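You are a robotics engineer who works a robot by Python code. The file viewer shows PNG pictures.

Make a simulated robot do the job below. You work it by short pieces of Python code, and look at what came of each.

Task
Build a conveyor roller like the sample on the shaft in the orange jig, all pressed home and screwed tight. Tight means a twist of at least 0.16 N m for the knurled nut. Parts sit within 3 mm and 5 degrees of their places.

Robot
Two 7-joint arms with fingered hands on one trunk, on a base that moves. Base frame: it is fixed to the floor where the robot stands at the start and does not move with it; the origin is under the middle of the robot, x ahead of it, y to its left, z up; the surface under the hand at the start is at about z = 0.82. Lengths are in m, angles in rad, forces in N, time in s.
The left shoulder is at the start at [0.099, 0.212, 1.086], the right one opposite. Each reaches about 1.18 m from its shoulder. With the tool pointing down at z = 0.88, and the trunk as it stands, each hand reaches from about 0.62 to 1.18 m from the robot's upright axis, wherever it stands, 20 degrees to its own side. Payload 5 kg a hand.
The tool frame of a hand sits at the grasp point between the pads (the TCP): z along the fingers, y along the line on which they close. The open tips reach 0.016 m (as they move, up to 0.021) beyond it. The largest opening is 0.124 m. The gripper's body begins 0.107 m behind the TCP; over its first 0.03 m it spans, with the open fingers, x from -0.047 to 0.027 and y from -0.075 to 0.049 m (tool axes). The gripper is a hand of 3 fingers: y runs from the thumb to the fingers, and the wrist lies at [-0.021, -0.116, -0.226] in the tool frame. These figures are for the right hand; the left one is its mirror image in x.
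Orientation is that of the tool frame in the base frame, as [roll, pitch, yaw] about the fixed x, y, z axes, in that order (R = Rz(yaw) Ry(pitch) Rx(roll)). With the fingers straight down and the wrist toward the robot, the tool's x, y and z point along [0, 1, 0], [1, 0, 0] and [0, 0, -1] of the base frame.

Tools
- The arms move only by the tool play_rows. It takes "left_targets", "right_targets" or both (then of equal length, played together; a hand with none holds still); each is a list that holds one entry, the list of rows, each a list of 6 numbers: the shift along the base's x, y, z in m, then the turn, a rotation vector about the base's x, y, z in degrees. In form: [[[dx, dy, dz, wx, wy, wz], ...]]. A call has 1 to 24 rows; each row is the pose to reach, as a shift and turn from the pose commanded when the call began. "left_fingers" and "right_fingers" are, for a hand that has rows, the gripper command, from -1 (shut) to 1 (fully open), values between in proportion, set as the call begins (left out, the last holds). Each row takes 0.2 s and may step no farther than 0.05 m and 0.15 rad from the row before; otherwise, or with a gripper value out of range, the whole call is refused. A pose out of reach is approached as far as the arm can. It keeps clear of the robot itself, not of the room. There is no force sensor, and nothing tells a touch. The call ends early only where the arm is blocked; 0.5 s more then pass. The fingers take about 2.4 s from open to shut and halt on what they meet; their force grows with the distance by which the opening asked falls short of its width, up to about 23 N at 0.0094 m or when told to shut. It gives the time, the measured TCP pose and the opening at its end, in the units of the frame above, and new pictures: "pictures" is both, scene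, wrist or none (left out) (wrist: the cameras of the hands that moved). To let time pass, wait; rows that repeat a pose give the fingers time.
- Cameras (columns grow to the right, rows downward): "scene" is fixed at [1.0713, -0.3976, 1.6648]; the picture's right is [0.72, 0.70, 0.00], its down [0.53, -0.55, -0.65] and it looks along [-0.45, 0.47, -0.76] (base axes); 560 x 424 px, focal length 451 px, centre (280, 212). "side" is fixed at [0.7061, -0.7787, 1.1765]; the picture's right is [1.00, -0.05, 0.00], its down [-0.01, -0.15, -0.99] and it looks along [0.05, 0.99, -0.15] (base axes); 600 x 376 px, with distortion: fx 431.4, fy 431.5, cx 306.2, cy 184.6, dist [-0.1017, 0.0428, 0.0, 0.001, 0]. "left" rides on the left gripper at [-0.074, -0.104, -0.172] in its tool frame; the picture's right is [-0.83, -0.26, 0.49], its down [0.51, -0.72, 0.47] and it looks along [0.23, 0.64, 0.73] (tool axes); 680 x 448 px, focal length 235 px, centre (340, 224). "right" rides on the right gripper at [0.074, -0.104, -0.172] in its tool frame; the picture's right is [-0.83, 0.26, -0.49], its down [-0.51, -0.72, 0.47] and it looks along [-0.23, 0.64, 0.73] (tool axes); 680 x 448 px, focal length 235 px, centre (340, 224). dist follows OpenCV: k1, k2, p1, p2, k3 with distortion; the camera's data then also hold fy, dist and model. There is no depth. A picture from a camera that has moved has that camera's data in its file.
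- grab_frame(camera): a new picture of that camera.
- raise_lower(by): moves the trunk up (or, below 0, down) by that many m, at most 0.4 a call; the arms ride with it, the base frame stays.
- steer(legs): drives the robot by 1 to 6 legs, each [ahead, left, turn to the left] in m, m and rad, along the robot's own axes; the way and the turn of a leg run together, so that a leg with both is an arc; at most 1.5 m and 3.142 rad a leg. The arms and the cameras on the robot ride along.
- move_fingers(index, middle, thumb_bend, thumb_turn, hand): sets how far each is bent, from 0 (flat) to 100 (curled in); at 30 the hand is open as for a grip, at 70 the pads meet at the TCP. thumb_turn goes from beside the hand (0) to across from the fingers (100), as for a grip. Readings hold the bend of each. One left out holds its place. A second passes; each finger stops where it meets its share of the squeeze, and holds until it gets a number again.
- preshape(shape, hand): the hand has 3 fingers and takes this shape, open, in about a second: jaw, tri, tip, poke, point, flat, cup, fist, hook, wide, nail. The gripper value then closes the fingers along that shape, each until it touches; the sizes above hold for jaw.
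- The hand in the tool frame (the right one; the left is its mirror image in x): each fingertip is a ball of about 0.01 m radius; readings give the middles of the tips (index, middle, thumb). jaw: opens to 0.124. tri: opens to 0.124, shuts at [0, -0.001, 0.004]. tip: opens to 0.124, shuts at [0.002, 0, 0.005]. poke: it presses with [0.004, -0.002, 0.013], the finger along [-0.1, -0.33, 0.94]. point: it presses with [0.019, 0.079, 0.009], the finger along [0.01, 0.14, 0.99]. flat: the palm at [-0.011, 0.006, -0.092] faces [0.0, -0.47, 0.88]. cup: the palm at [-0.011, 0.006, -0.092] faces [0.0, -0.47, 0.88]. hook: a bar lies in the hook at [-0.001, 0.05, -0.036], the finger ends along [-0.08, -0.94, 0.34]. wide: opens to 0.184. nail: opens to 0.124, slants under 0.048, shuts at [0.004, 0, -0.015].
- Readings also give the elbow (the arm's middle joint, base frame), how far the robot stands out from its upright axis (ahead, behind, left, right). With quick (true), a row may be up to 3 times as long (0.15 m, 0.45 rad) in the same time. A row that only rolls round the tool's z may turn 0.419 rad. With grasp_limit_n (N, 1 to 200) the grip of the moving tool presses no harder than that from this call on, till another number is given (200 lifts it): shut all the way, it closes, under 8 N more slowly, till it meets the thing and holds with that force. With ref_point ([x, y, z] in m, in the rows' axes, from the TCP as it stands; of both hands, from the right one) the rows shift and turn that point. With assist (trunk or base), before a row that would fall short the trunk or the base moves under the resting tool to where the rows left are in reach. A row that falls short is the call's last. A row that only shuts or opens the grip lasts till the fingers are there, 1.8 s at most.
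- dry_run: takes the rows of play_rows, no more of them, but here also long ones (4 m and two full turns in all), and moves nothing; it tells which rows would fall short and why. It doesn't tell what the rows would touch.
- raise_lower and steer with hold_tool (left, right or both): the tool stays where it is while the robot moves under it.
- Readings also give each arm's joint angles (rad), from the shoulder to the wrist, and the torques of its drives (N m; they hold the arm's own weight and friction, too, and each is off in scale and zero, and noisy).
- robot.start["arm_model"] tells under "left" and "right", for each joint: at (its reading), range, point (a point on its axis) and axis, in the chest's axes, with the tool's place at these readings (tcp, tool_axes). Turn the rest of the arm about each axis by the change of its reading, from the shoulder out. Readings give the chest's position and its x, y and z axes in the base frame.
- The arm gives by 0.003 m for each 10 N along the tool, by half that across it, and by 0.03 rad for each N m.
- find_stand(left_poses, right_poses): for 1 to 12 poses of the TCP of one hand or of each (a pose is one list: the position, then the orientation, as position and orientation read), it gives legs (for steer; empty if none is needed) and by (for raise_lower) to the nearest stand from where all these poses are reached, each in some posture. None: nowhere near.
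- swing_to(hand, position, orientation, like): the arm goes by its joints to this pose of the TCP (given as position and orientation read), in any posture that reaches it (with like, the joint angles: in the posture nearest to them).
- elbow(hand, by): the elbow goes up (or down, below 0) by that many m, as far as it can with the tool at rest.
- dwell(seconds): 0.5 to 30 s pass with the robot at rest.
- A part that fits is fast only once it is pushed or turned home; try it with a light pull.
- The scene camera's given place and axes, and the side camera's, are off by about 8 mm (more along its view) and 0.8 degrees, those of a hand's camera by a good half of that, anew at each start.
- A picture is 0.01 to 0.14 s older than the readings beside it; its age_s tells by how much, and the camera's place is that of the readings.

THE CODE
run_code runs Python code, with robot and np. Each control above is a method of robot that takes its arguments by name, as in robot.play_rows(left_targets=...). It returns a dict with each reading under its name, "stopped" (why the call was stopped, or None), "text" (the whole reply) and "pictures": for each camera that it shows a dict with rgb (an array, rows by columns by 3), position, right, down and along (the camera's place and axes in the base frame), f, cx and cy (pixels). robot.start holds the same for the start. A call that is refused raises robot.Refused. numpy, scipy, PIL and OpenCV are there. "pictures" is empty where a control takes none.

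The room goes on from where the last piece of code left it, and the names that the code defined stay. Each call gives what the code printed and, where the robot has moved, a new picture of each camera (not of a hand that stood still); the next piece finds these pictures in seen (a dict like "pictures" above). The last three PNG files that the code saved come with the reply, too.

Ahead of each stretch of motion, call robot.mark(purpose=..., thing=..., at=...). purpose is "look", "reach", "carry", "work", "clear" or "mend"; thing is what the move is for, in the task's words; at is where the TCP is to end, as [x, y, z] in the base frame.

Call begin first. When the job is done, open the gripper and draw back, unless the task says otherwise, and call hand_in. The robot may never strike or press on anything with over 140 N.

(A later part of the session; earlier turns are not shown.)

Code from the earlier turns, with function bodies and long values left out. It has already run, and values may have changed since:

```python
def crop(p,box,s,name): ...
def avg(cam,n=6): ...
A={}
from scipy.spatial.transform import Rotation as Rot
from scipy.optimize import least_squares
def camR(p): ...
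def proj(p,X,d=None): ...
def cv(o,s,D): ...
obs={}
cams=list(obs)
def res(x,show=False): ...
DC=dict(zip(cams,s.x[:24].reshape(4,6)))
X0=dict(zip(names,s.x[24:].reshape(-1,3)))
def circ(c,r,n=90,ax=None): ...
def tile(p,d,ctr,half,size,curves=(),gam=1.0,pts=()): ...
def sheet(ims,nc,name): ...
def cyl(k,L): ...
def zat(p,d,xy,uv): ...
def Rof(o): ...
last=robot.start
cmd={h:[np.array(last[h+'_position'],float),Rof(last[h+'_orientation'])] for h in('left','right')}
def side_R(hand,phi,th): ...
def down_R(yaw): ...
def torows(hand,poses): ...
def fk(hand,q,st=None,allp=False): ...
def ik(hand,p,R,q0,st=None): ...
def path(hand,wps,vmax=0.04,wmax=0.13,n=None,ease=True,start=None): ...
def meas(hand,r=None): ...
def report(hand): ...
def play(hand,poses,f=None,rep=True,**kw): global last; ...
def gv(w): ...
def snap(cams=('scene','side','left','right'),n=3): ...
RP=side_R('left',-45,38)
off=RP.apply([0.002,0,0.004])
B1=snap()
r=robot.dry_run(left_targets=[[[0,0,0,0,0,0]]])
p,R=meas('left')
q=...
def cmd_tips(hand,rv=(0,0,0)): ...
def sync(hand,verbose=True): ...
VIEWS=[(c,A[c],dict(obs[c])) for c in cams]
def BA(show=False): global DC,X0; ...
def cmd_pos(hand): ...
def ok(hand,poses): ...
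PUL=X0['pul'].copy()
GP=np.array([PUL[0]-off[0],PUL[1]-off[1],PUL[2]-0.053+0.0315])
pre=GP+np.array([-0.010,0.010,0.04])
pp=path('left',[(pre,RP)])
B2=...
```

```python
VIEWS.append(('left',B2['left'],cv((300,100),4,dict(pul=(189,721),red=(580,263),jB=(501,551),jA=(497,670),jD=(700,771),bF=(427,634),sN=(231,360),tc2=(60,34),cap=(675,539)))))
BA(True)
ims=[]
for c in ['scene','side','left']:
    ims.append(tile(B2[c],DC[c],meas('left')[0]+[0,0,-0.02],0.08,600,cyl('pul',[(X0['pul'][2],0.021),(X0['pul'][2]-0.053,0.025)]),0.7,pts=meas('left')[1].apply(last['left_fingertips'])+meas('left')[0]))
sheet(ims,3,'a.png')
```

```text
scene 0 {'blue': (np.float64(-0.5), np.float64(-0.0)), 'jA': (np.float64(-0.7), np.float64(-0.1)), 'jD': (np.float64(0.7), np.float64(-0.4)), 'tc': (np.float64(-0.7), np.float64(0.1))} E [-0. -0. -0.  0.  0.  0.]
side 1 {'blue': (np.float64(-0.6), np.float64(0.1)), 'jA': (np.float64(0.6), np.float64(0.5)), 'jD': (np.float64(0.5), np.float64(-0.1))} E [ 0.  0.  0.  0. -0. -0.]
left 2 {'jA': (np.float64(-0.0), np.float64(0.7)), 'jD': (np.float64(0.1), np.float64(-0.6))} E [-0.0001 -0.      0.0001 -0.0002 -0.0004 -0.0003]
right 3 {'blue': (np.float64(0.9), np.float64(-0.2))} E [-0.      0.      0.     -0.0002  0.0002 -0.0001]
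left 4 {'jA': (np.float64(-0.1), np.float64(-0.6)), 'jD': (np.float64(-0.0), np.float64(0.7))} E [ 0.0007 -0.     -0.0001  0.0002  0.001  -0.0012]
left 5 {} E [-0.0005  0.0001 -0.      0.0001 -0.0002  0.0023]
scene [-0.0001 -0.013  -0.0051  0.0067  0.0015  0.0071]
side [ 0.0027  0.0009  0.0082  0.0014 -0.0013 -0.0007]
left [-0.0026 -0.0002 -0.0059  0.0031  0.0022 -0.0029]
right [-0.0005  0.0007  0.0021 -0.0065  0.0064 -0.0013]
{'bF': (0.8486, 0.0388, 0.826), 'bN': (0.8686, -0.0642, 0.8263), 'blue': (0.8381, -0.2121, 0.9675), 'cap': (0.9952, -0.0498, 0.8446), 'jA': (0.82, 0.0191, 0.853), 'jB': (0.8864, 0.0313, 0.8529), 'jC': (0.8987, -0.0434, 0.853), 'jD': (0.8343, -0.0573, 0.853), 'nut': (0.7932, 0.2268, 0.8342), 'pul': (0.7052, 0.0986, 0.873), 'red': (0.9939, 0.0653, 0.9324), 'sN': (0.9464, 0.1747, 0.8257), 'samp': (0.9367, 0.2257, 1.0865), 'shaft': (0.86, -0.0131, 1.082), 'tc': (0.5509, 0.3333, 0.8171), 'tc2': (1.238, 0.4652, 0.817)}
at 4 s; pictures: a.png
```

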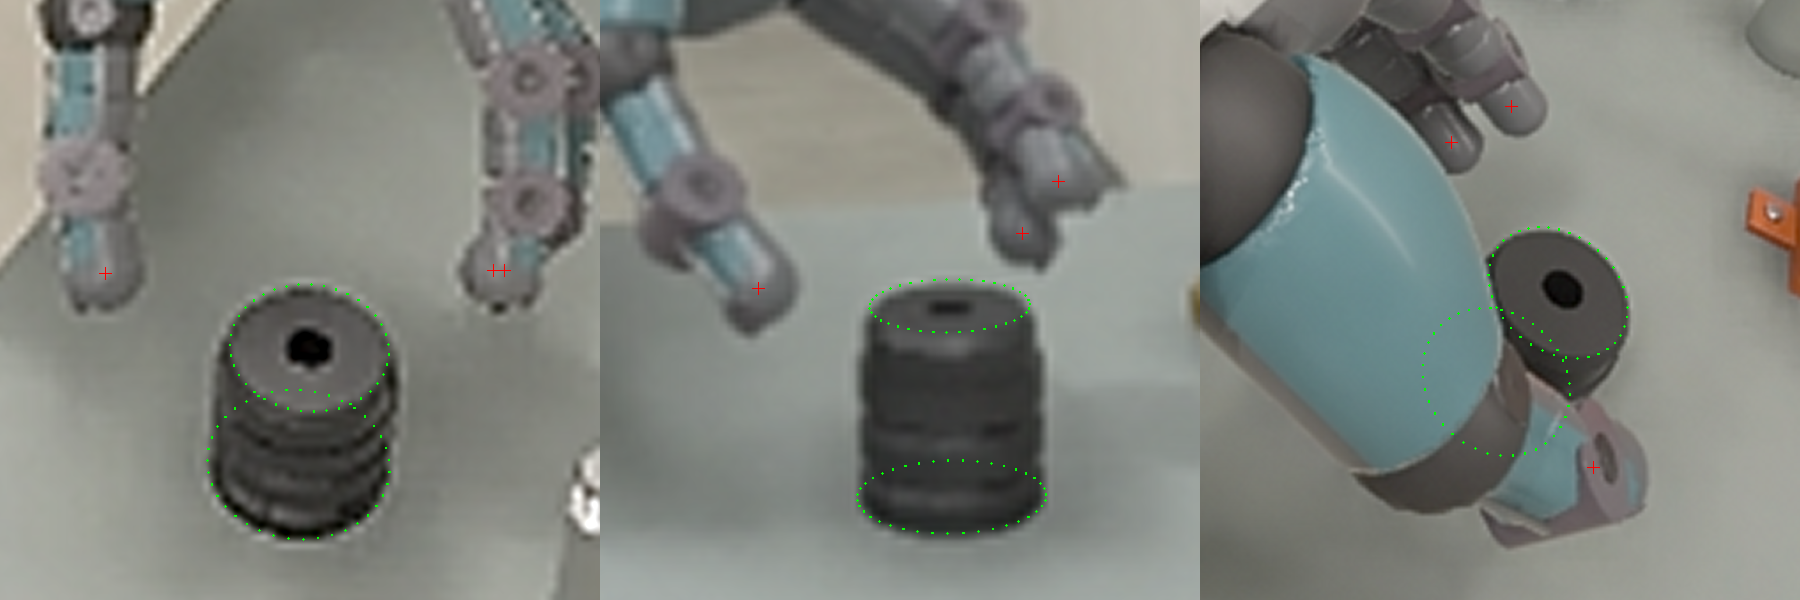

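```python
PUL=X0['pul'].copy()
GP=np.array([PUL[0]-off[0]+0.0005,PUL[1]-off[1],0.8518])
pp=path('left',[(GP,RP)],n=4)
if ok('left',pp):
    play('left',pp,f=gv(0.068))
    play('left',[(GP,RP)],f=-1)
    B3=snap(('scene','side','left'))
    sheet([tile(B3[c],DC[c],meas('left')[0],0.07,600,cyl('pul',[(X0['pul'][2],0.021),(X0['pul'][2]-0.053,0.025)]),0.7,pts=meas('left')[1].apply(last['left_fingertips'])+meas('left')[0]) for c in B3],3,'a.png')
    print(last['text'])
```

```text
left t 5.2 pos [0.7043 0.1006 0.8511] err mm [-0.1  0.6 -0.7] rot err deg [-0.1  -0.02 -0.37] w 0.0679 stopped None
  q [1.511, 0.911, -1.112, 2.384, 0.199, -1.454, 2.391] tau [24.12, 8.82, 15.46, 5.57, -1.7, 0.84, 0.15] tips [[-0.0078, 0.0434, 0.005], [0.0149, 0.043, 0.0053], [0.0, -0.0447, 0.0039]]
left t 7.1 pos [0.7043 0.1007 0.851 ] err mm [-0.1  0.7 -0.8] rot err deg [ 0.05  0.08 -0.27] w 0.0403 stopped None
  q [1.511, 0.911, -1.112, 2.384, 0.199, -1.454, 2.389] tau [25.39, 8.46, 15.36, 6.03, -1.57, 0.96, 0.15] tips [[-0.0089, 0.0285, 0.005], [0.0164, 0.0296, 0.0045], [0.0003, -0.0346, 0.0034]]
time: 7.1
left_position: [0.7043, 0.1007, 0.851]
left_orientation: [-3.141, 0.906, 2.352]
left_gripper_width: 0.0403
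left_shape: jaw
left_bend: [58.0, 57.0, 57.0, 100.0]
left_fingertips: [[-0.0089, 0.0285, 0.005], [0.0164, 0.0296, 0.0045], [0.0003, -0.0346, 0.0034]]
left_joint angles: [1.511, 0.911, -1.112, 2.384, 0.199, -1.454, 2.389]
left_joint torques: [25.39, 8.46, 15.36, 6.03, -1.57, 0.96, 0.15]
left_elbow: [0.3561, 0.5697, 0.8944]
right_position: [0.6891, -0.3069, 1.1697]
right_orientation: [3.141, -0.001, 1.571]
right_gripper_width: 0.1239
right_shape: jaw
right_bend: [30.0, 30.0, 30.0, 97.0]
right_fingertips: [[0.0082, 0.0709, 0.0038], [-0.0159, 0.0715, 0.0055], [0.0006, -0.0719, 0.0012]]
right_joint angles: [2.08, 0.937, -0.654, 1.946, -1.899, 1.944, -2.398]
right_joint torques: [31.81, 2.93, 12.08, -3.03, -0.98, -1.42, -0.27]
right_elbow: [0.403, -0.5852, 1.0787]
left joints allow a turn about the tool's z of: [6.109, -1.047]
trunk travel left (down, up): [-0.275, 0.288]
robot x, y, heading: [-0.0005, 0.0021, -0.0]
stands out: [0.785, 0.297, 0.658, 0.681]
chest position: [0.0837, -0.0006, 1.0978]
chest axes: [[0.8071, 0.0, -0.5904], [0.0, 1.0, 0.0], [0.5904, 0.0, 0.8071]]
at 7 s; pictures: scene, left, side, a.png
```

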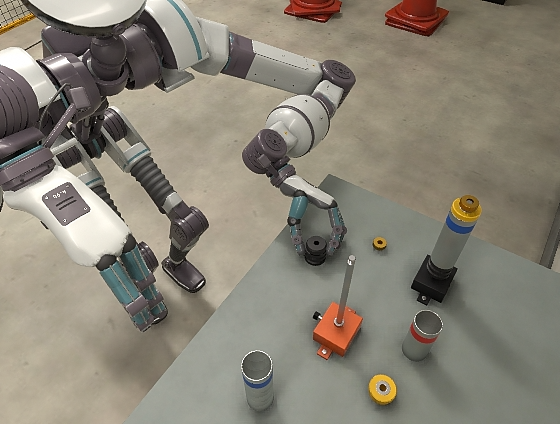

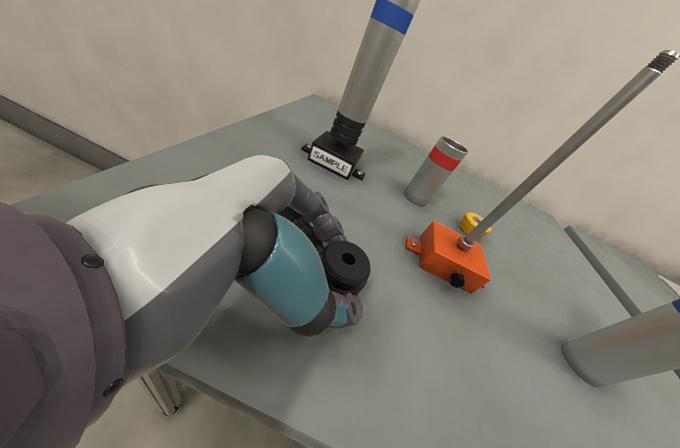

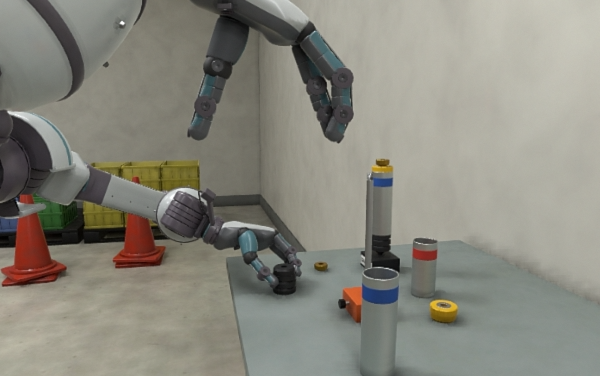

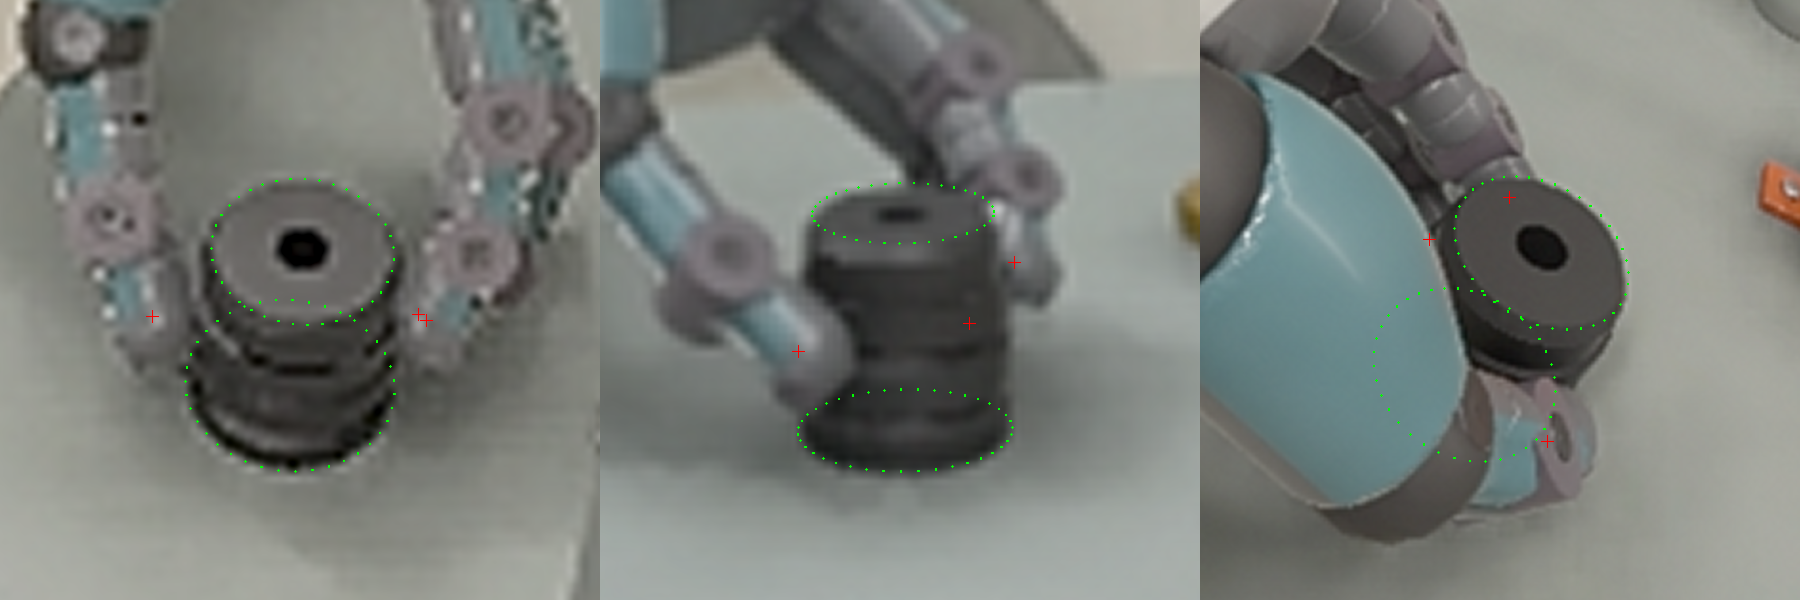

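```python
SH=X0['shaft'].copy()
pm,Rm=meas('left'); pul_b=Rm.inv().apply(np.r_[PUL[:2],PUL[2]-0.053]-pm); pul_ax=Rm.inv().apply([0,0,1.])
print(pul_b,pul_ax)
T=SH+[0,0,0.012]-Rm.apply(pul_b)+[0,0,0.001]
pp=path('left',[(GP+[0.004,-0.002,0.04],RP),([0.745,0.075,1.02],RP),([0.80,0.033,1.128],RP),([0.835,0.007,1.136],RP),(T,RP)])
for p,R in pp:
    b=p+R.apply(pul_b); print(b, np.linalg.norm(b[:2]-SH[:2]).round(3))
if ok('left',pp):
    robot.mark(purpose='carry',thing='black pulley end',at=[float(T[0]),float(T[1]),0.90])
    play('left',pp)
    B4=snap()
    pm,Rm=meas('left'); b=pm+Rm.apply(pul_b); ax=Rm.apply(pul_ax)
    cur=[circ(b,0.025,40,ax),circ(b+0.04*ax,0.025,40,ax),circ(b+0.053*ax,0.021,40,ax),circ(SH,0.006,20),circ(SH-[0,0,0.03],0.006,20)]
    sheet([tile(B4[c],DC[c],b+[0,0,0.01],0.06,700,cur,0.6) for c in B4],2,'a.png')
```

```text
[ 0.0231 -0.0008  0.0208] [-0.787  -0.0004 -0.6169]
[0.7068 0.0972 0.839 ] 0.189
[0.7117 0.0946 0.8751] 0.183
[0.7198 0.0898 0.9104] 0.174
[0.7302 0.0833 0.9447] 0.162
[0.7421 0.0755 0.9784] 0.148
[0.7541 0.0671 1.0118] 0.133
[0.7662 0.0579 1.045 ] 0.118
[0.7811 0.0462 1.0762] 0.099
[0.8036 0.0289 1.0981] 0.07
[0.8324 0.0076 1.1049] 0.034
[ 0.8522 -0.0073  1.0999] 0.01
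[ 0.86   -0.0132  1.095 ] 0.0
left t 9.9 pos [ 0.8583 -0.0122  1.1254] err mm [-0.7 -1.1 -0.6] rot err deg [0.42 0.04 0.27] w 0.0403 stopped None
  q [2.028, 0.487, -0.988, 1.906, 0.56, -1.66, 2.143] tau [38.75, -0.29, 17.3, 1.11, -1.65, 1.56, 0.22] tips [[-0.0089, 0.0285, 0.005], [0.016, 0.0288, 0.0045], [-0.0013, -0.0331, 0.0028]]
at 10 s; pictures: scene, left, side, a.png
```

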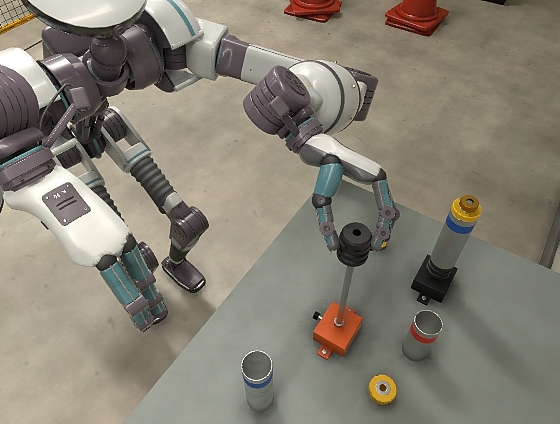

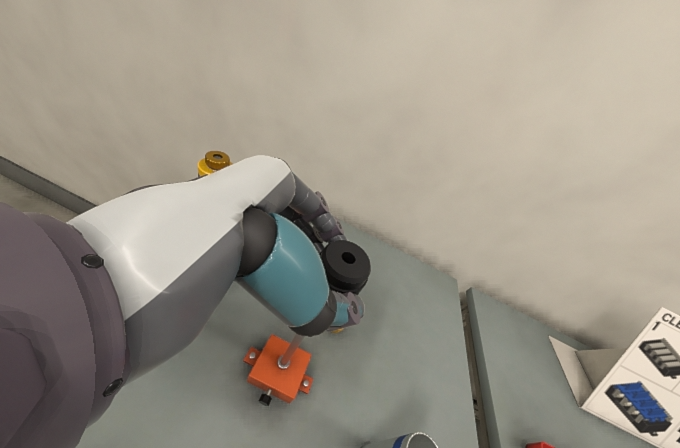

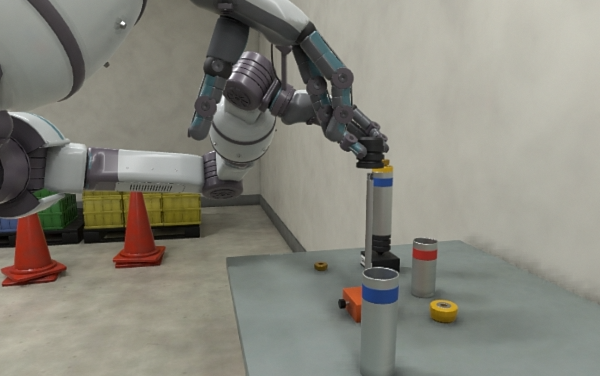

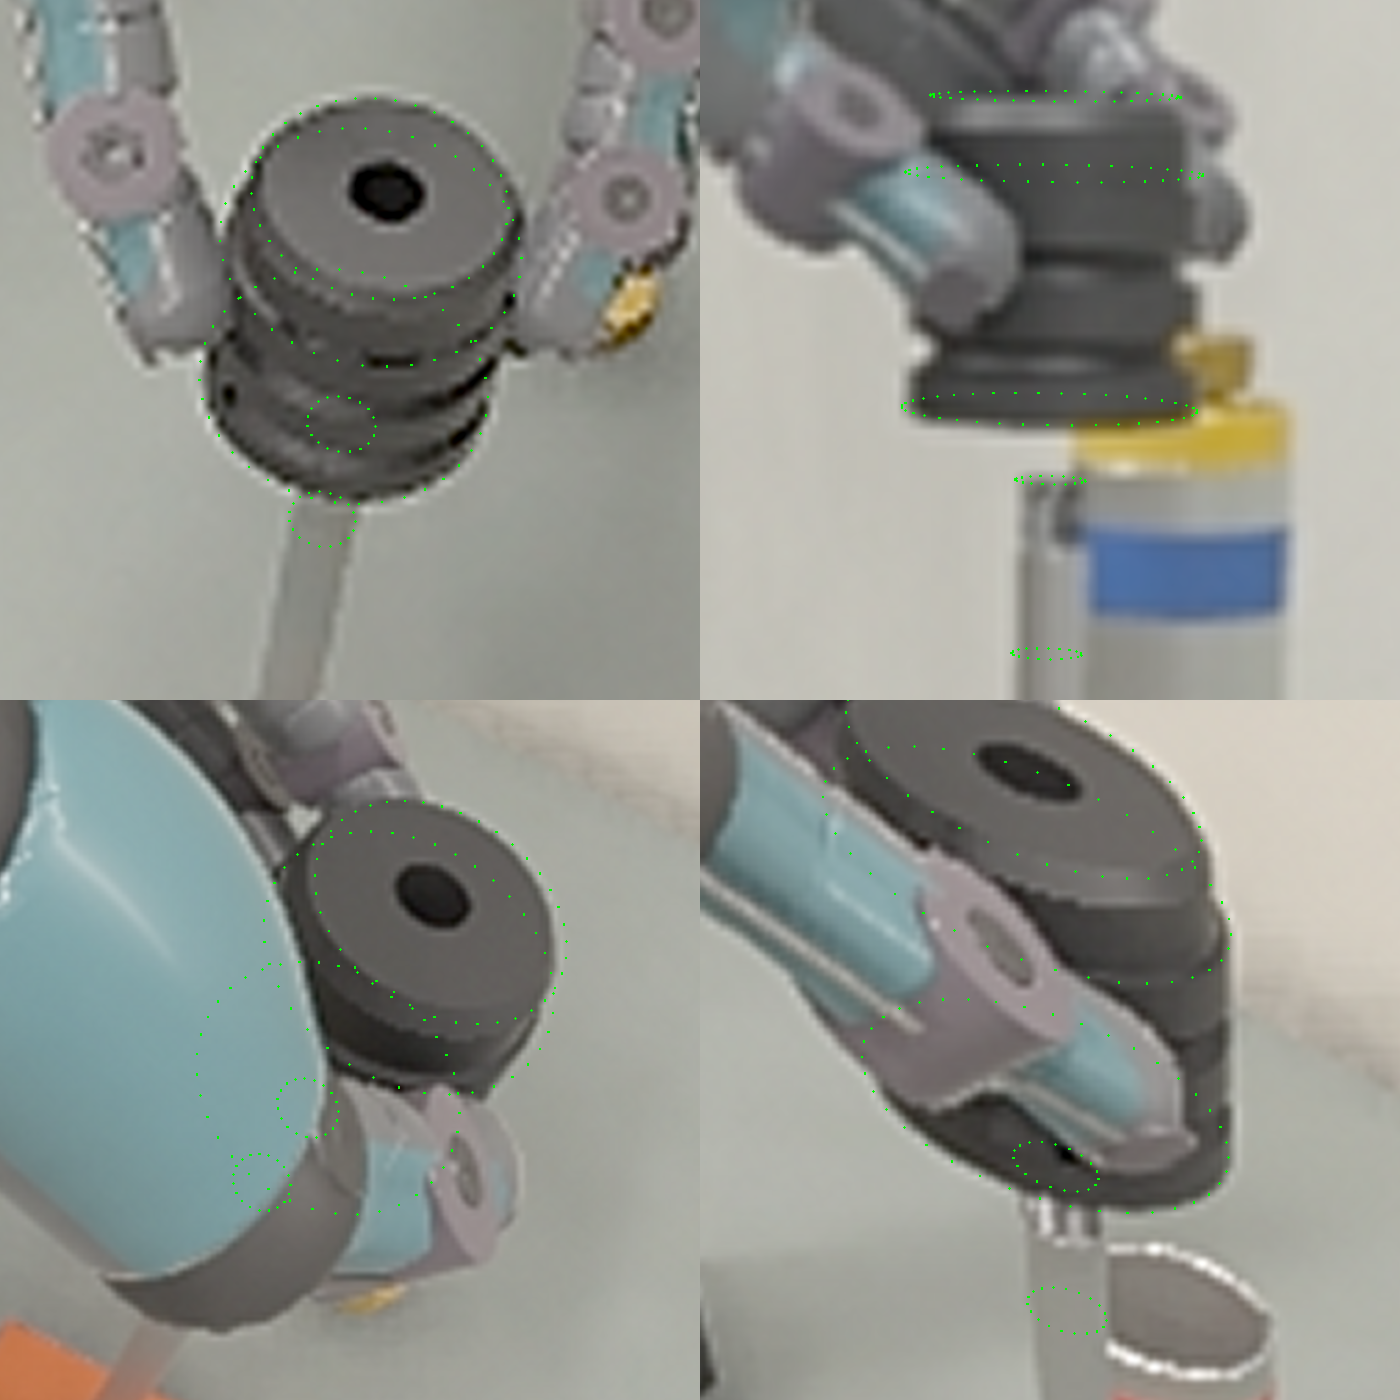

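```python
from scipy.ndimage import map_coordinates, gaussian_filter
def edge(p,uv,nrm,rng=2.0,col=False):
    img=p['rgb'].astype(float); ts=np.arange(-rng-0.6,rng+0.61,0.1)
    tan=np.array([-nrm[1],nrm[0]]); prof=0
    for o in(-0.7,0,0.7):
        q=uv[None]+ts[:,None]*nrm[None]+o*tan-0.5
        prof=prof+np.stack([map_coordinates(img[...,k],[q[:,1],q[:,0]],order=3,prefilter=False) for k in range(3)],1)/3
    g=np.linalg.norm(prof[12:]-prof[:-12],axis=1); i=np.argmax(g)
    if i==0 or i==len(g)-1: return None,0
    return ts[6:-6][i],g[i]
def sil(p,d,c,ax,r,zs):
    """silhouette points of a cylinder: list of (uv,normal,px per m)"""
    out={-1:[],1:[]}
    for z in zs:
        C=np.array(c)+z*ax; v=C-p['position']; v=v-(v@ax)*ax; D=np.linalg.norm(v); v/=D; l=np.cross(v,ax)
        for s in(-1,1):
            n=s*l*np.sqrt(1-(r/D)**2)-v*r/D; X=C+r*n
            u=proj(p,[X,X+0.001*ax,X+0.001*n],d); t=u[1]-u[0]; t/=np.linalg.norm(t); nn=np.array([-t[1],t[0]]); k=(u[2]-u[0])@nn
            out[s].append((u[0],nn*np.sign(k),abs(k)*1000))
    return out,l
def lat(p,d,c,ax,r,zs,rng=2.0,ming=6):
    o,l=sil(p,d,c,ax,r,zs); e={}
    for s in o:
        v=[]
        for uv,n,k in o[s]:
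            t,g=edge(p,uv,n,rng)
            if t is not None and g>ming: v.append(t/k*1000)
        e[s]=np.median(v) if v else np.nan
    return dict(dirn=l[:2].round(2),shift=round((e[1]-e[-1])/2,2),dr=round((e[1]+e[-1])/2,2),e=(round(e[-1],2),round(e[1],2)))
def arcfit(p,d,c,ax,r,a0,a1,rng=2.0,n=25):
    """angles in deg measured from the direction toward the camera; returns mm shift (lateral, toward camera) and dr"""
    v=p['position']-np.array(c); v=v-(v@ax)*ax; v/=np.linalg.norm(v); l=np.cross(-v,ax); Am=[];bm=[]
    for a in np.radians(np.linspace(a0,a1,n)):
        nr=v*np.cos(a)+l*np.sin(a); tg=-v*np.sin(a)+l*np.cos(a); X=np.array(c)+r*nr
        u=proj(p,[X,X+0.001*tg,X+0.001*l,X+0.001*v,X+0.001*nr],d); t=u[1]-u[0]; t/=np.linalg.norm(t); nn=np.array([-t[1],t[0]])
        e,g=edge(p,u[0],nn,rng)
        if e is not None and g>6: Am.append((u[2:]-u[0])@nn); bm.append(e)
    Am=np.array(Am);bm=np.array(bm)
    s=least_squares(lambda x:np.r_[(Am@x-bm)/0.2,x[2]/0.3],np.zeros(3),loss='soft_l1')
    return dict(l=l[:2].round(2),v=v[:2].round(2),x=s.x.round(2),n=len(bm),rms=(np.std(s.fun[:-1])*0.2).round(2))
UP=np.array([0,0,1.])
for c in ['scene','side','right']:
    print(c,'shaft',lat(A[c],DC[c],SH,UP,0.006,np.linspace(-0.06,-0.02,12),rng=1.5),lat(A[c],DC[c],SH,UP,0.006,np.linspace(-0.16,-0.1,12),rng=1.5))
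    print(c,'bottom',arcfit(B4[c],DC[c],b,ax,0.0248,-85,85))
    print(c,'sil',lat(B4[c],DC[c],b,ax,0.0248,np.linspace(0.001,0.004,4)))
    if c!='side': print(c,'hole',arcfit(B4[c],DC[c],b+0.053*ax,ax,0.0065,0,350))
print('left hole',arcfit(B4['left'],DC['left'],b+0.053*ax,ax,0.0065,0,350))
print(b,ax,SH)
```

```text
scene shaft {'dirn': array([0.88, 0.48]), 'shift': np.float64(0.25), 'dr': np.float64(-0.17), 'e': (np.float64(-0.41), np.float64(0.08))} {'dirn': array([0.88, 0.48]), 'shift': np.float64(0.23), 'dr': np.float64(-0.23), 'e': (np.float64(-0.45), np.float64(0.0))}
scene bottom {'l': array([0.87, 0.49]), 'v': array([ 0.49, -0.87]), 'x': array([ 0.3 , -0.13, -0.31]), 'n': 25, 'rms': np.float64(0.11)}
scene sil {'dirn': array([0.87, 0.49]), 'shift': np.float64(0.55), 'dr': np.float64(-0.24), 'e': (np.float64(-0.78), np.float64(0.31))}
scene hole {'l': array([0.87, 0.49]), 'v': array([ 0.49, -0.87]), 'x': array([ 1.06, -1.26, -0.51]), 'n': 25, 'rms': np.float64(0.07)}
side shaft {'dirn': array([ 0.98, -0.2 ]), 'shift': np.float64(0.58), 'dr': np.float64(0.13), 'e': (np.float64(-0.45), np.float64(0.71))} {'dirn': array([ 0.98, -0.2 ]), 'shift': np.float64(0.5), 'dr': np.float64(0.23), 'e': (np.float64(-0.27), np.float64(0.73))}
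side bottom {'l': array([ 0.98, -0.2 ]), 'v': array([-0.2 , -0.98]), 'x': array([ 0.52, 10.23, -1.44]), 'n': 25, 'rms': np.float64(0.13)}
side sil {'dirn': array([ 0.98, -0.2 ]), 'shift': np.float64(0.22), 'dr': np.float64(-0.49), 'e': (np.float64(-0.71), np.float64(-0.26))}
right shaft {'dirn': array([ 0.62, -0.78]), 'shift': np.float64(0.5), 'dr': np.float64(-0.14), 'e': (np.float64(-0.64), np.float64(0.36))} {'dirn': array([ 0.62, -0.78]), 'shift': np.float64(0.28), 'dr': np.float64(-0.28), 'e': (np.float64(-0.55), np.float64(0.0))}
right bottom {'l': array([ 0.62, -0.78]), 'v': array([-0.78, -0.62]), 'x': array([ 0.49, -0.58,  0.09]), 'n': 25, 'rms': np.float64(0.24)}
right sil {'dirn': array([ 0.62, -0.78]), 'shift': np.float64(-0.41), 'dr': np.float64(1.07), 'e': (np.float64(1.47), np.float64(0.66))}
right hole {'l': array([ 0.62, -0.78]), 'v': array([-0.78, -0.62]), 'x': array([-0.23, -0.6 , -0.4 ]), 'n': 25, 'rms': np.float64(0.09)}
left hole {'l': array([ 0.05, -1.  ]), 'v': array([-1.  , -0.05]), 'x': array([-2.21, -0.46, -0.57]), 'n': 17, 'rms': np.float64(0.09)}
[ 0.8593 -0.0141  1.0944] [-0.0007 -0.0064  1.    ] [ 0.86   -0.0131  1.082 ]
at 10 s; pictures: none, as the robot has not moved
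```

```python
SHX=SH+np.array([0.00045,-0.0002,0])
pm,Rm=meas('left')
pul_b=Rm.inv().apply(b+[0.0003,0.0001,0]-pm)
a_=np.array([0.0,0.013,1.]); pul_ax=Rm.inv().apply(a_/np.linalg.norm(a_))
def aim(hand,pt_tool,target,Rc):
    """command that puts a tool point on target, allowing for the present tracking error"""
    pm,Rm=meas(hand); dR=Rm*cmd[hand][1].inv(); dp=pm-cmd[hand][0]
    return np.array(target)-(dR*Rc).apply(pt_tool)-dp
def where(hand,pt): 
    pm,Rm=meas(hand); return pm+Rm.apply(pt)
RP2=Rot.from_rotvec([np.radians(0.7),0,0])*RP
T=aim('left',pul_b,SHX+[0,0,0.002],RP2)
play('left',path('left',[(T,RP2)],n=2)); e=where('left',pul_b)-SHX; print(e*1000)
T=aim('left',pul_b,SHX+[0,0,-0.005],RP2)
play('left',path('left',[(T,RP2)],n=3)); e=where('left',pul_b)-SHX; print(e*1000)
def show_pul(name='a.png',cs=('scene','side','left','right')):
    B=snap(cs); pm,Rm=meas('left'); b=pm+Rm.apply(pul_b); ax=Rm.apply(pul_ax)
    cur=[circ(b,0.025,40,ax),circ(b+0.04*ax,0.025,40,ax),circ(b+0.053*ax,0.021,40,ax)]
    sheet([tile(B[c],DC[c],b+[0,0,0.01],0.06,600,cur,0.6) for c in B],2,name); return B
B5=show_pul()
```

```text
left t 10.5 pos [ 0.8604 -0.0109  1.1165] err mm [ 0.5 -0.1  0.9] rot err deg [ 0.24 -0.1   0.28] w 0.0402 stopped None
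  q [2.028, 0.496, -1.011, 1.911, 0.552, -1.648, 2.15] tau [38.3, -0.84, 17.08, 0.92, -1.67, 1.53, 0.19] tips [[-0.008, 0.0285, 0.0044], [0.016, 0.0288, 0.0045], [0.0, -0.034, 0.0046]]
[1.3149 0.9455 3.4925]
left t 11.5 pos [ 0.8603 -0.0119  1.1063] err mm [ 1.7 -0.2 -0.8] rot err deg [0.32 0.08 0.25] w 0.0402 stopped None
  q [2.014, 0.497, -1.014, 1.918, 0.539, -1.644, 2.155] tau [38.25, -0.38, 17.72, 1.12, -1.61, 1.42, 0.19] tips [[-0.008, 0.0285, 0.0044], [0.016, 0.0288, 0.0045], [0.0, -0.034, 0.0046]]
[ 1.1212 -0.0158 -6.7133]
at 12 s; pictures: scene, left, side, a.png
```

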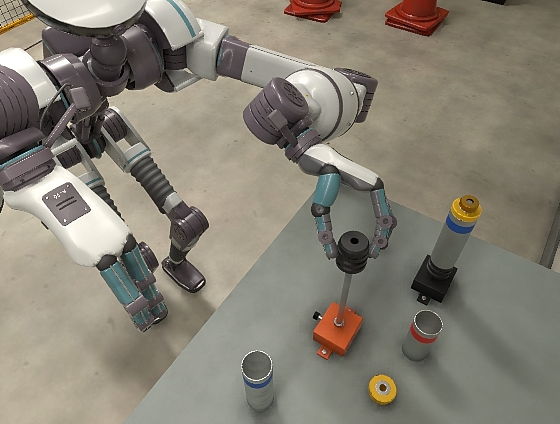

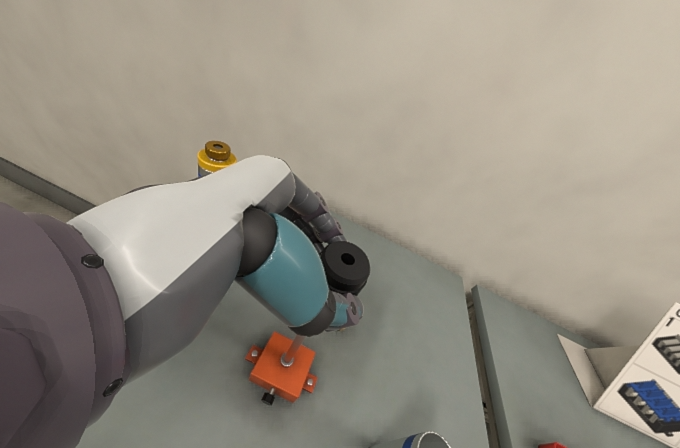

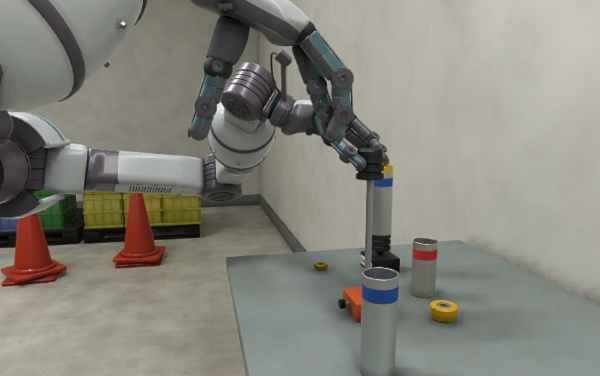

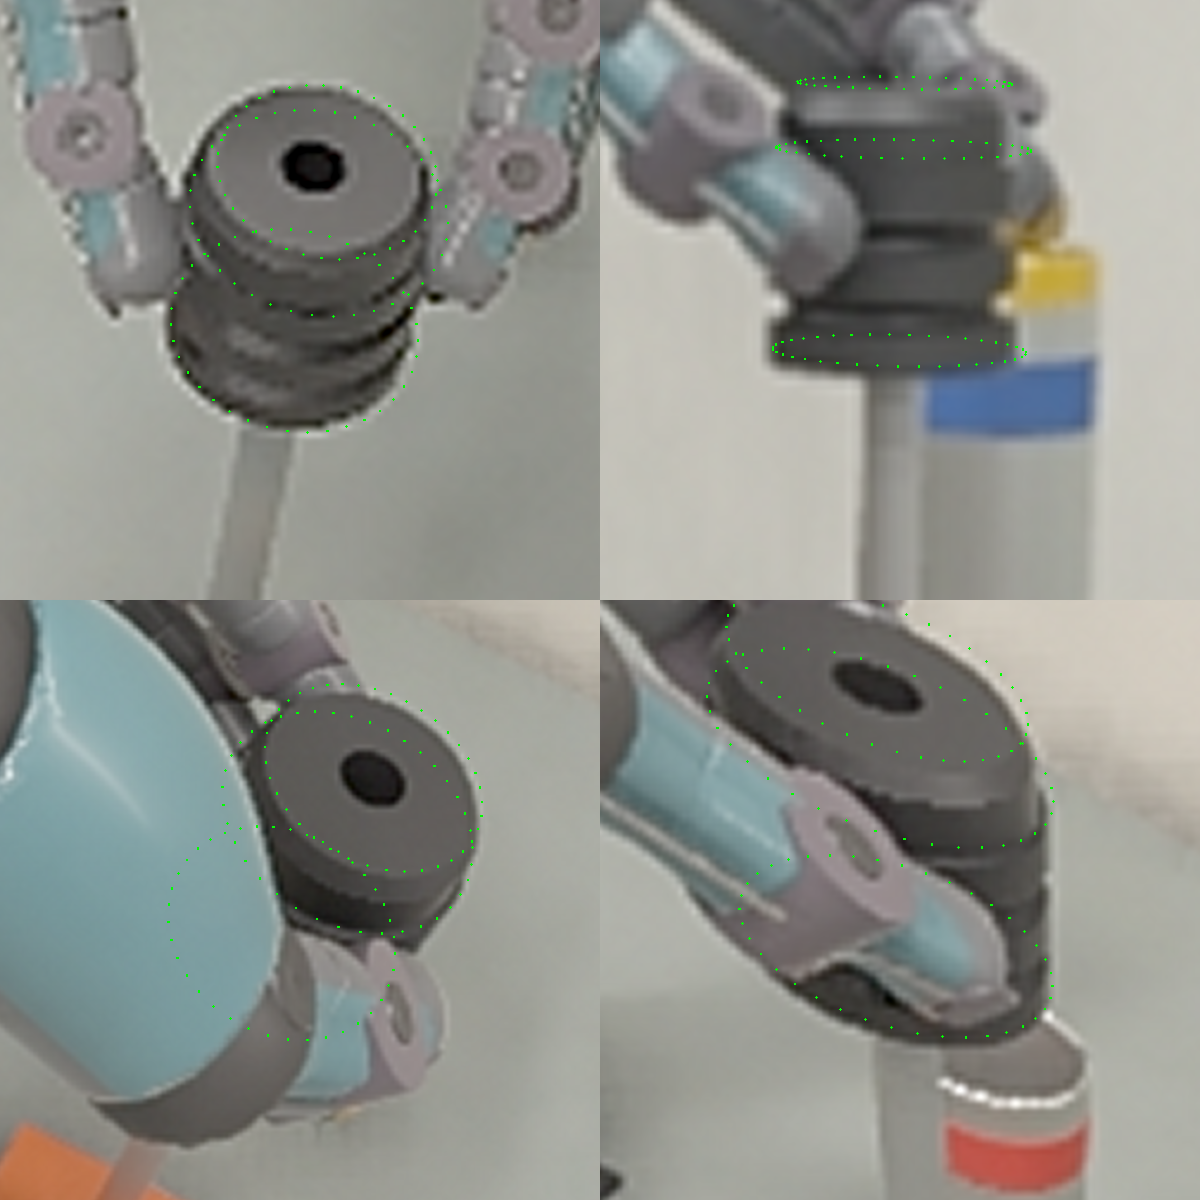

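```python
def pulcmd(z): return np.array([SHX[0],SHX[1],z])-RP2.apply(pul_b)+[-0.0003,0.0002,0]
print(cmd['left'][0],pulcmd(1.075))
pp=path('left',[(pulcmd(1.05),RP2),(pulcmd(0.881),RP2)],vmax=0.022)
if ok('left',pp):
    play('left',pp); print(where('left',pul_b))
    B5=show_pul()
```

```text
[ 0.8586 -0.0117  1.1071] [ 0.8588 -0.0115  1.106 ]
left t 14.1 pos [ 0.8604 -0.0114  0.9121] err mm [1.6 0.1 0.1] rot err deg [0.32 0.08 0.25] w 0.0399 stopped None
  q [1.752, 0.557, -1.147, 1.96, 0.284, -1.464, 2.276] tau [36.0, 0.85, 18.01, 5.0, -1.62, 1.33, 0.16] tips [[-0.008, 0.0285, 0.0044], [0.016, 0.0288, 0.0045], [0.0, -0.034, 0.0046]]
[ 0.8617 -0.0128  0.8811]
at 14 s; pictures: scene, left, side, a.png
```

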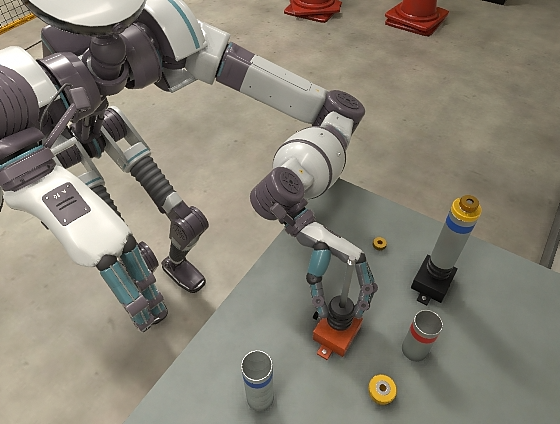

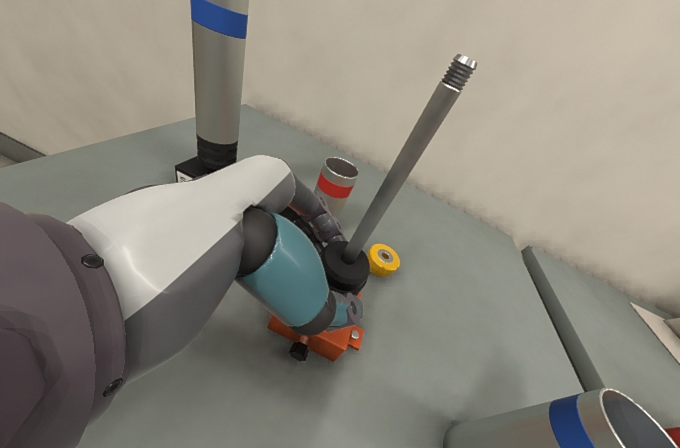

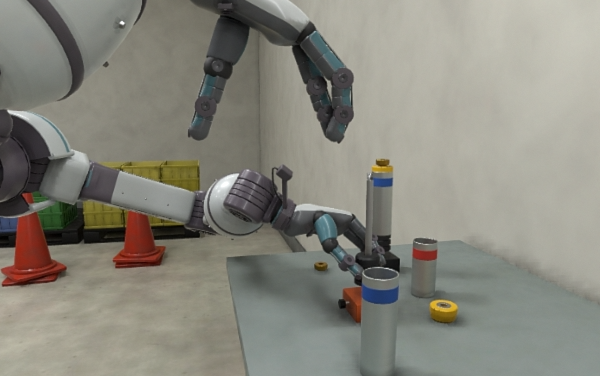

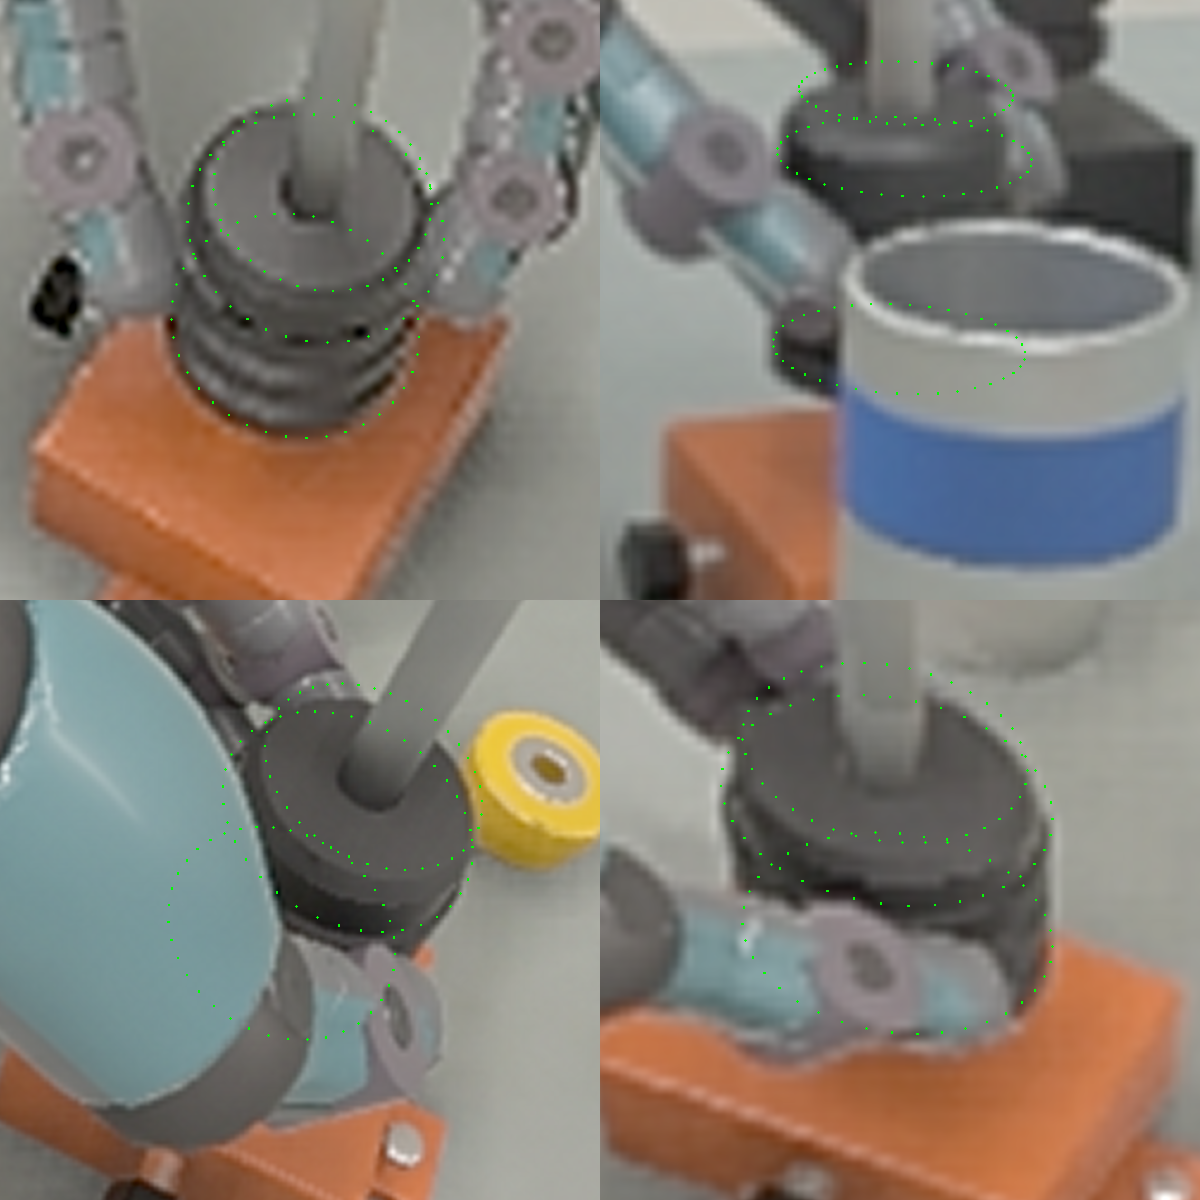

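```python
def force(hand,r,r0):
    p,R,pts,axs=fk(hand,r[hand+'_joint angles'],r,True)
    J=np.cross(axs,p-pts); dt=np.array(r[hand+'_joint torques'])-np.array(r0[hand+'_joint torques'])
    w=1/np.array([1.2,1.2,0.7,0.7,0.15,0.15,0.08])
    Jf=np.c_[J,axs]; Am=np.r_[Jf*w[:,None],np.c_[np.zeros((3,3)),np.eye(3)/0.3]]
    x=np.linalg.lstsq(Am,np.r_[dt*w,0,0,0],rcond=None)[0]
    return x.round(2)
r0=last
robot.mark(purpose='work',thing='black pulley end',at=list(map(float,pulcmd(0.869))))
for z,n in[(0.868,3),(0.863,2)]:
    play('left',path('left',[(pulcmd(z),RP2)],n=n)); print(z,where('left',pul_b),'F by robot',force('left',last,r0))
B6=show_pul()
```

```text
left t 15.1 pos [ 0.8592 -0.0111  0.9013] err mm [0.4 0.4 2.3] rot err deg [ 0.29 -0.15  0.14] w 0.0399 stopped None
  q [1.735, 0.557, -1.148, 1.957, 0.265, -1.452, 2.279] tau [31.79, 1.54, 14.17, 4.59, -0.57, 0.57, -0.03] tips [[-0.008, 0.0285, 0.0044], [0.016, 0.0288, 0.0045], [-0.0009, -0.0342, 0.0041]]
0.868 [ 0.8606 -0.0126  0.8703] F by robot [-2.24  0.6  -5.45 -0.03 -0.13  0.1 ]
left t 15.7 pos [ 0.858  -0.0101  0.9005] err mm [-0.8  1.4  6.5] rot err deg [ 0.12 -0.46  0.11] w 0.0403 stopped None
  q [1.744, 0.562, -1.162, 1.958, 0.265, -1.447, 2.292] tau [26.67, 2.96, 10.59, 3.47, 0.7, -0.49, -0.34] tips [[-0.0094, 0.0295, 0.0053], [0.017, 0.0288, 0.0038], [-0.0024, -0.0343, 0.0039]]
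0.863 [ 0.8596 -0.0117  0.8695] F by robot [ -4.38   2.39 -11.55  -0.03  -0.11   0.1 ]
at 16 s; pictures: scene, left, side, a.png
```

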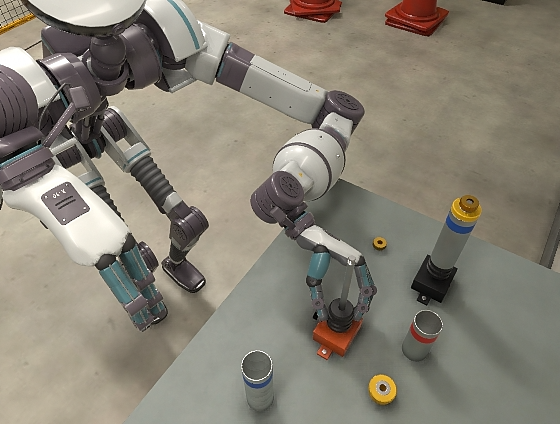

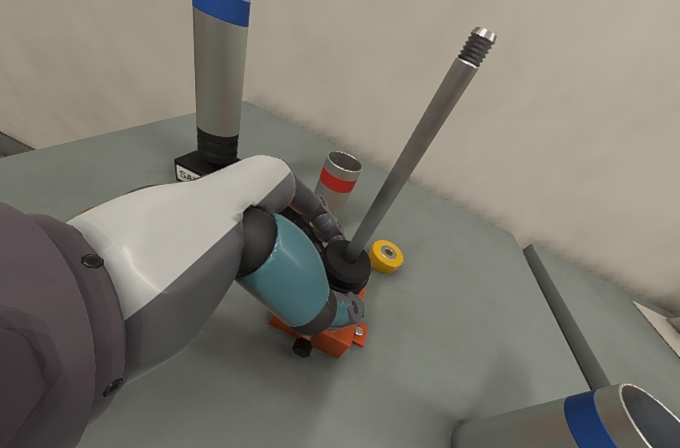

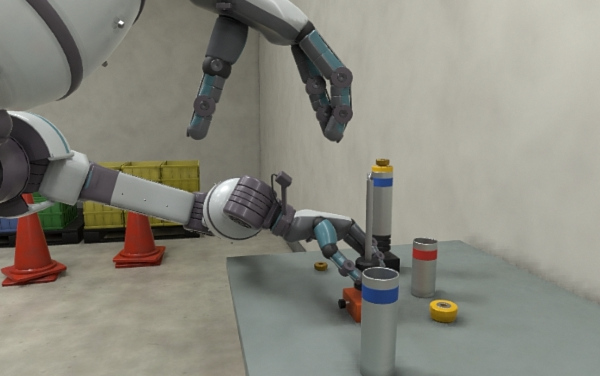

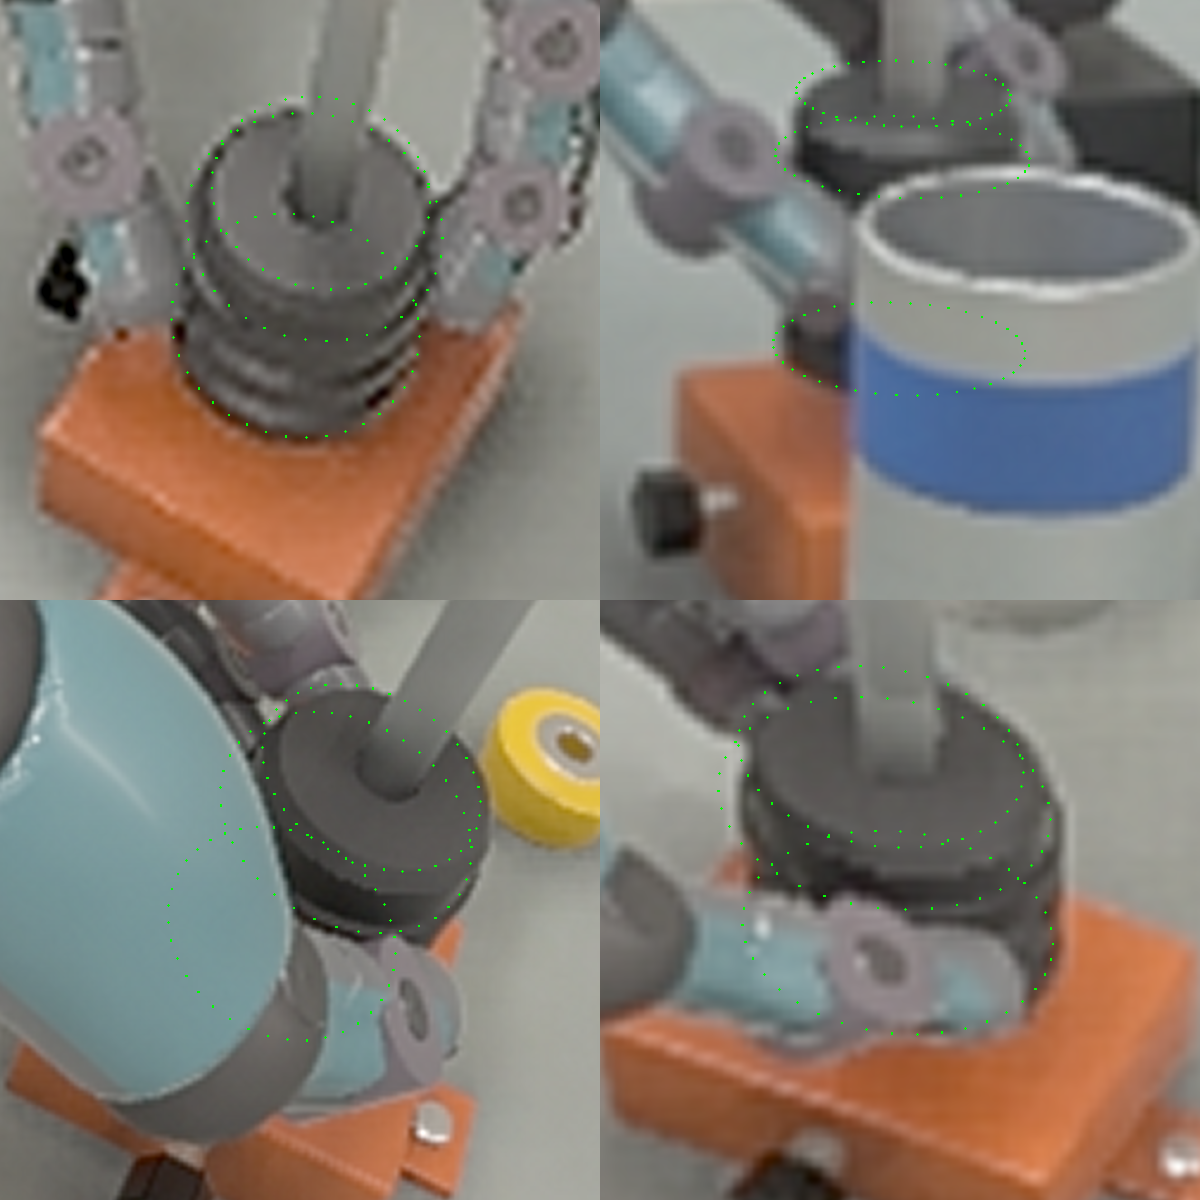

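```python
play('left',path('left',[(pulcmd(0.856)+[0.001,-0.001,0],RP2)],n=2)); print(where('left',pul_b),'F',force('left',last,r0))
B7=snap(('scene','right'),2)
play('left',path('left',[(pulcmd(0.8735),RP2)],n=3)); print(where('left',pul_b),'F',force('left',last,r0))
B8=snap(('scene','right'),2)
cur=[circ([*SHX[:2],0.869],0.025,40),circ([*SHX[:2],0.922],0.021,40)]
sheet([tile(B[c],DC[c],[*SHX[:2],0.89],0.05,500,cur,0.6) for c in('scene','right') for B in(B6,B7,B8)],3,'a.png')
```

```text
left t 16.5 pos [ 0.8594 -0.0113  0.8998] err mm [-0.4  1.2 12.8] rot err deg [ 0.15 -0.83  0.13] w 0.0414 stopped None
  q [1.737, 0.56, -1.161, 1.957, 0.253, -1.44, 2.293] tau [20.45, 2.64, 4.95, 1.12, 2.37, -1.05, -0.75] tips [[-0.0094, 0.0295, 0.0053], [0.0146, 0.0296, 0.0042], [-0.0033, -0.033, 0.0037]]
[ 0.8611 -0.0128  0.8688] F [ -2.35   0.33 -21.     0.03  -0.11   0.11]
left t 17.6 pos [ 0.8597 -0.0133  0.9047] err mm [ 0.9 -1.8  0.2] rot err deg [0.25 0.06 0.26] w 0.0406 stopped None
  q [1.744, 0.557, -1.148, 1.958, 0.276, -1.459, 2.278] tau [36.73, 0.5, 18.29, 5.43, -1.67, 1.16, 0.17] tips [[-0.0078, 0.0294, 0.0054], [0.0146, 0.0296, 0.0042], [-0.0014, -0.0344, 0.0041]]
[ 0.861  -0.0148  0.8737] F [-1.48  0.67  0.91  0.03  0.03  0.07]
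at 18 s; pictures: scene, left, side, a.png
```

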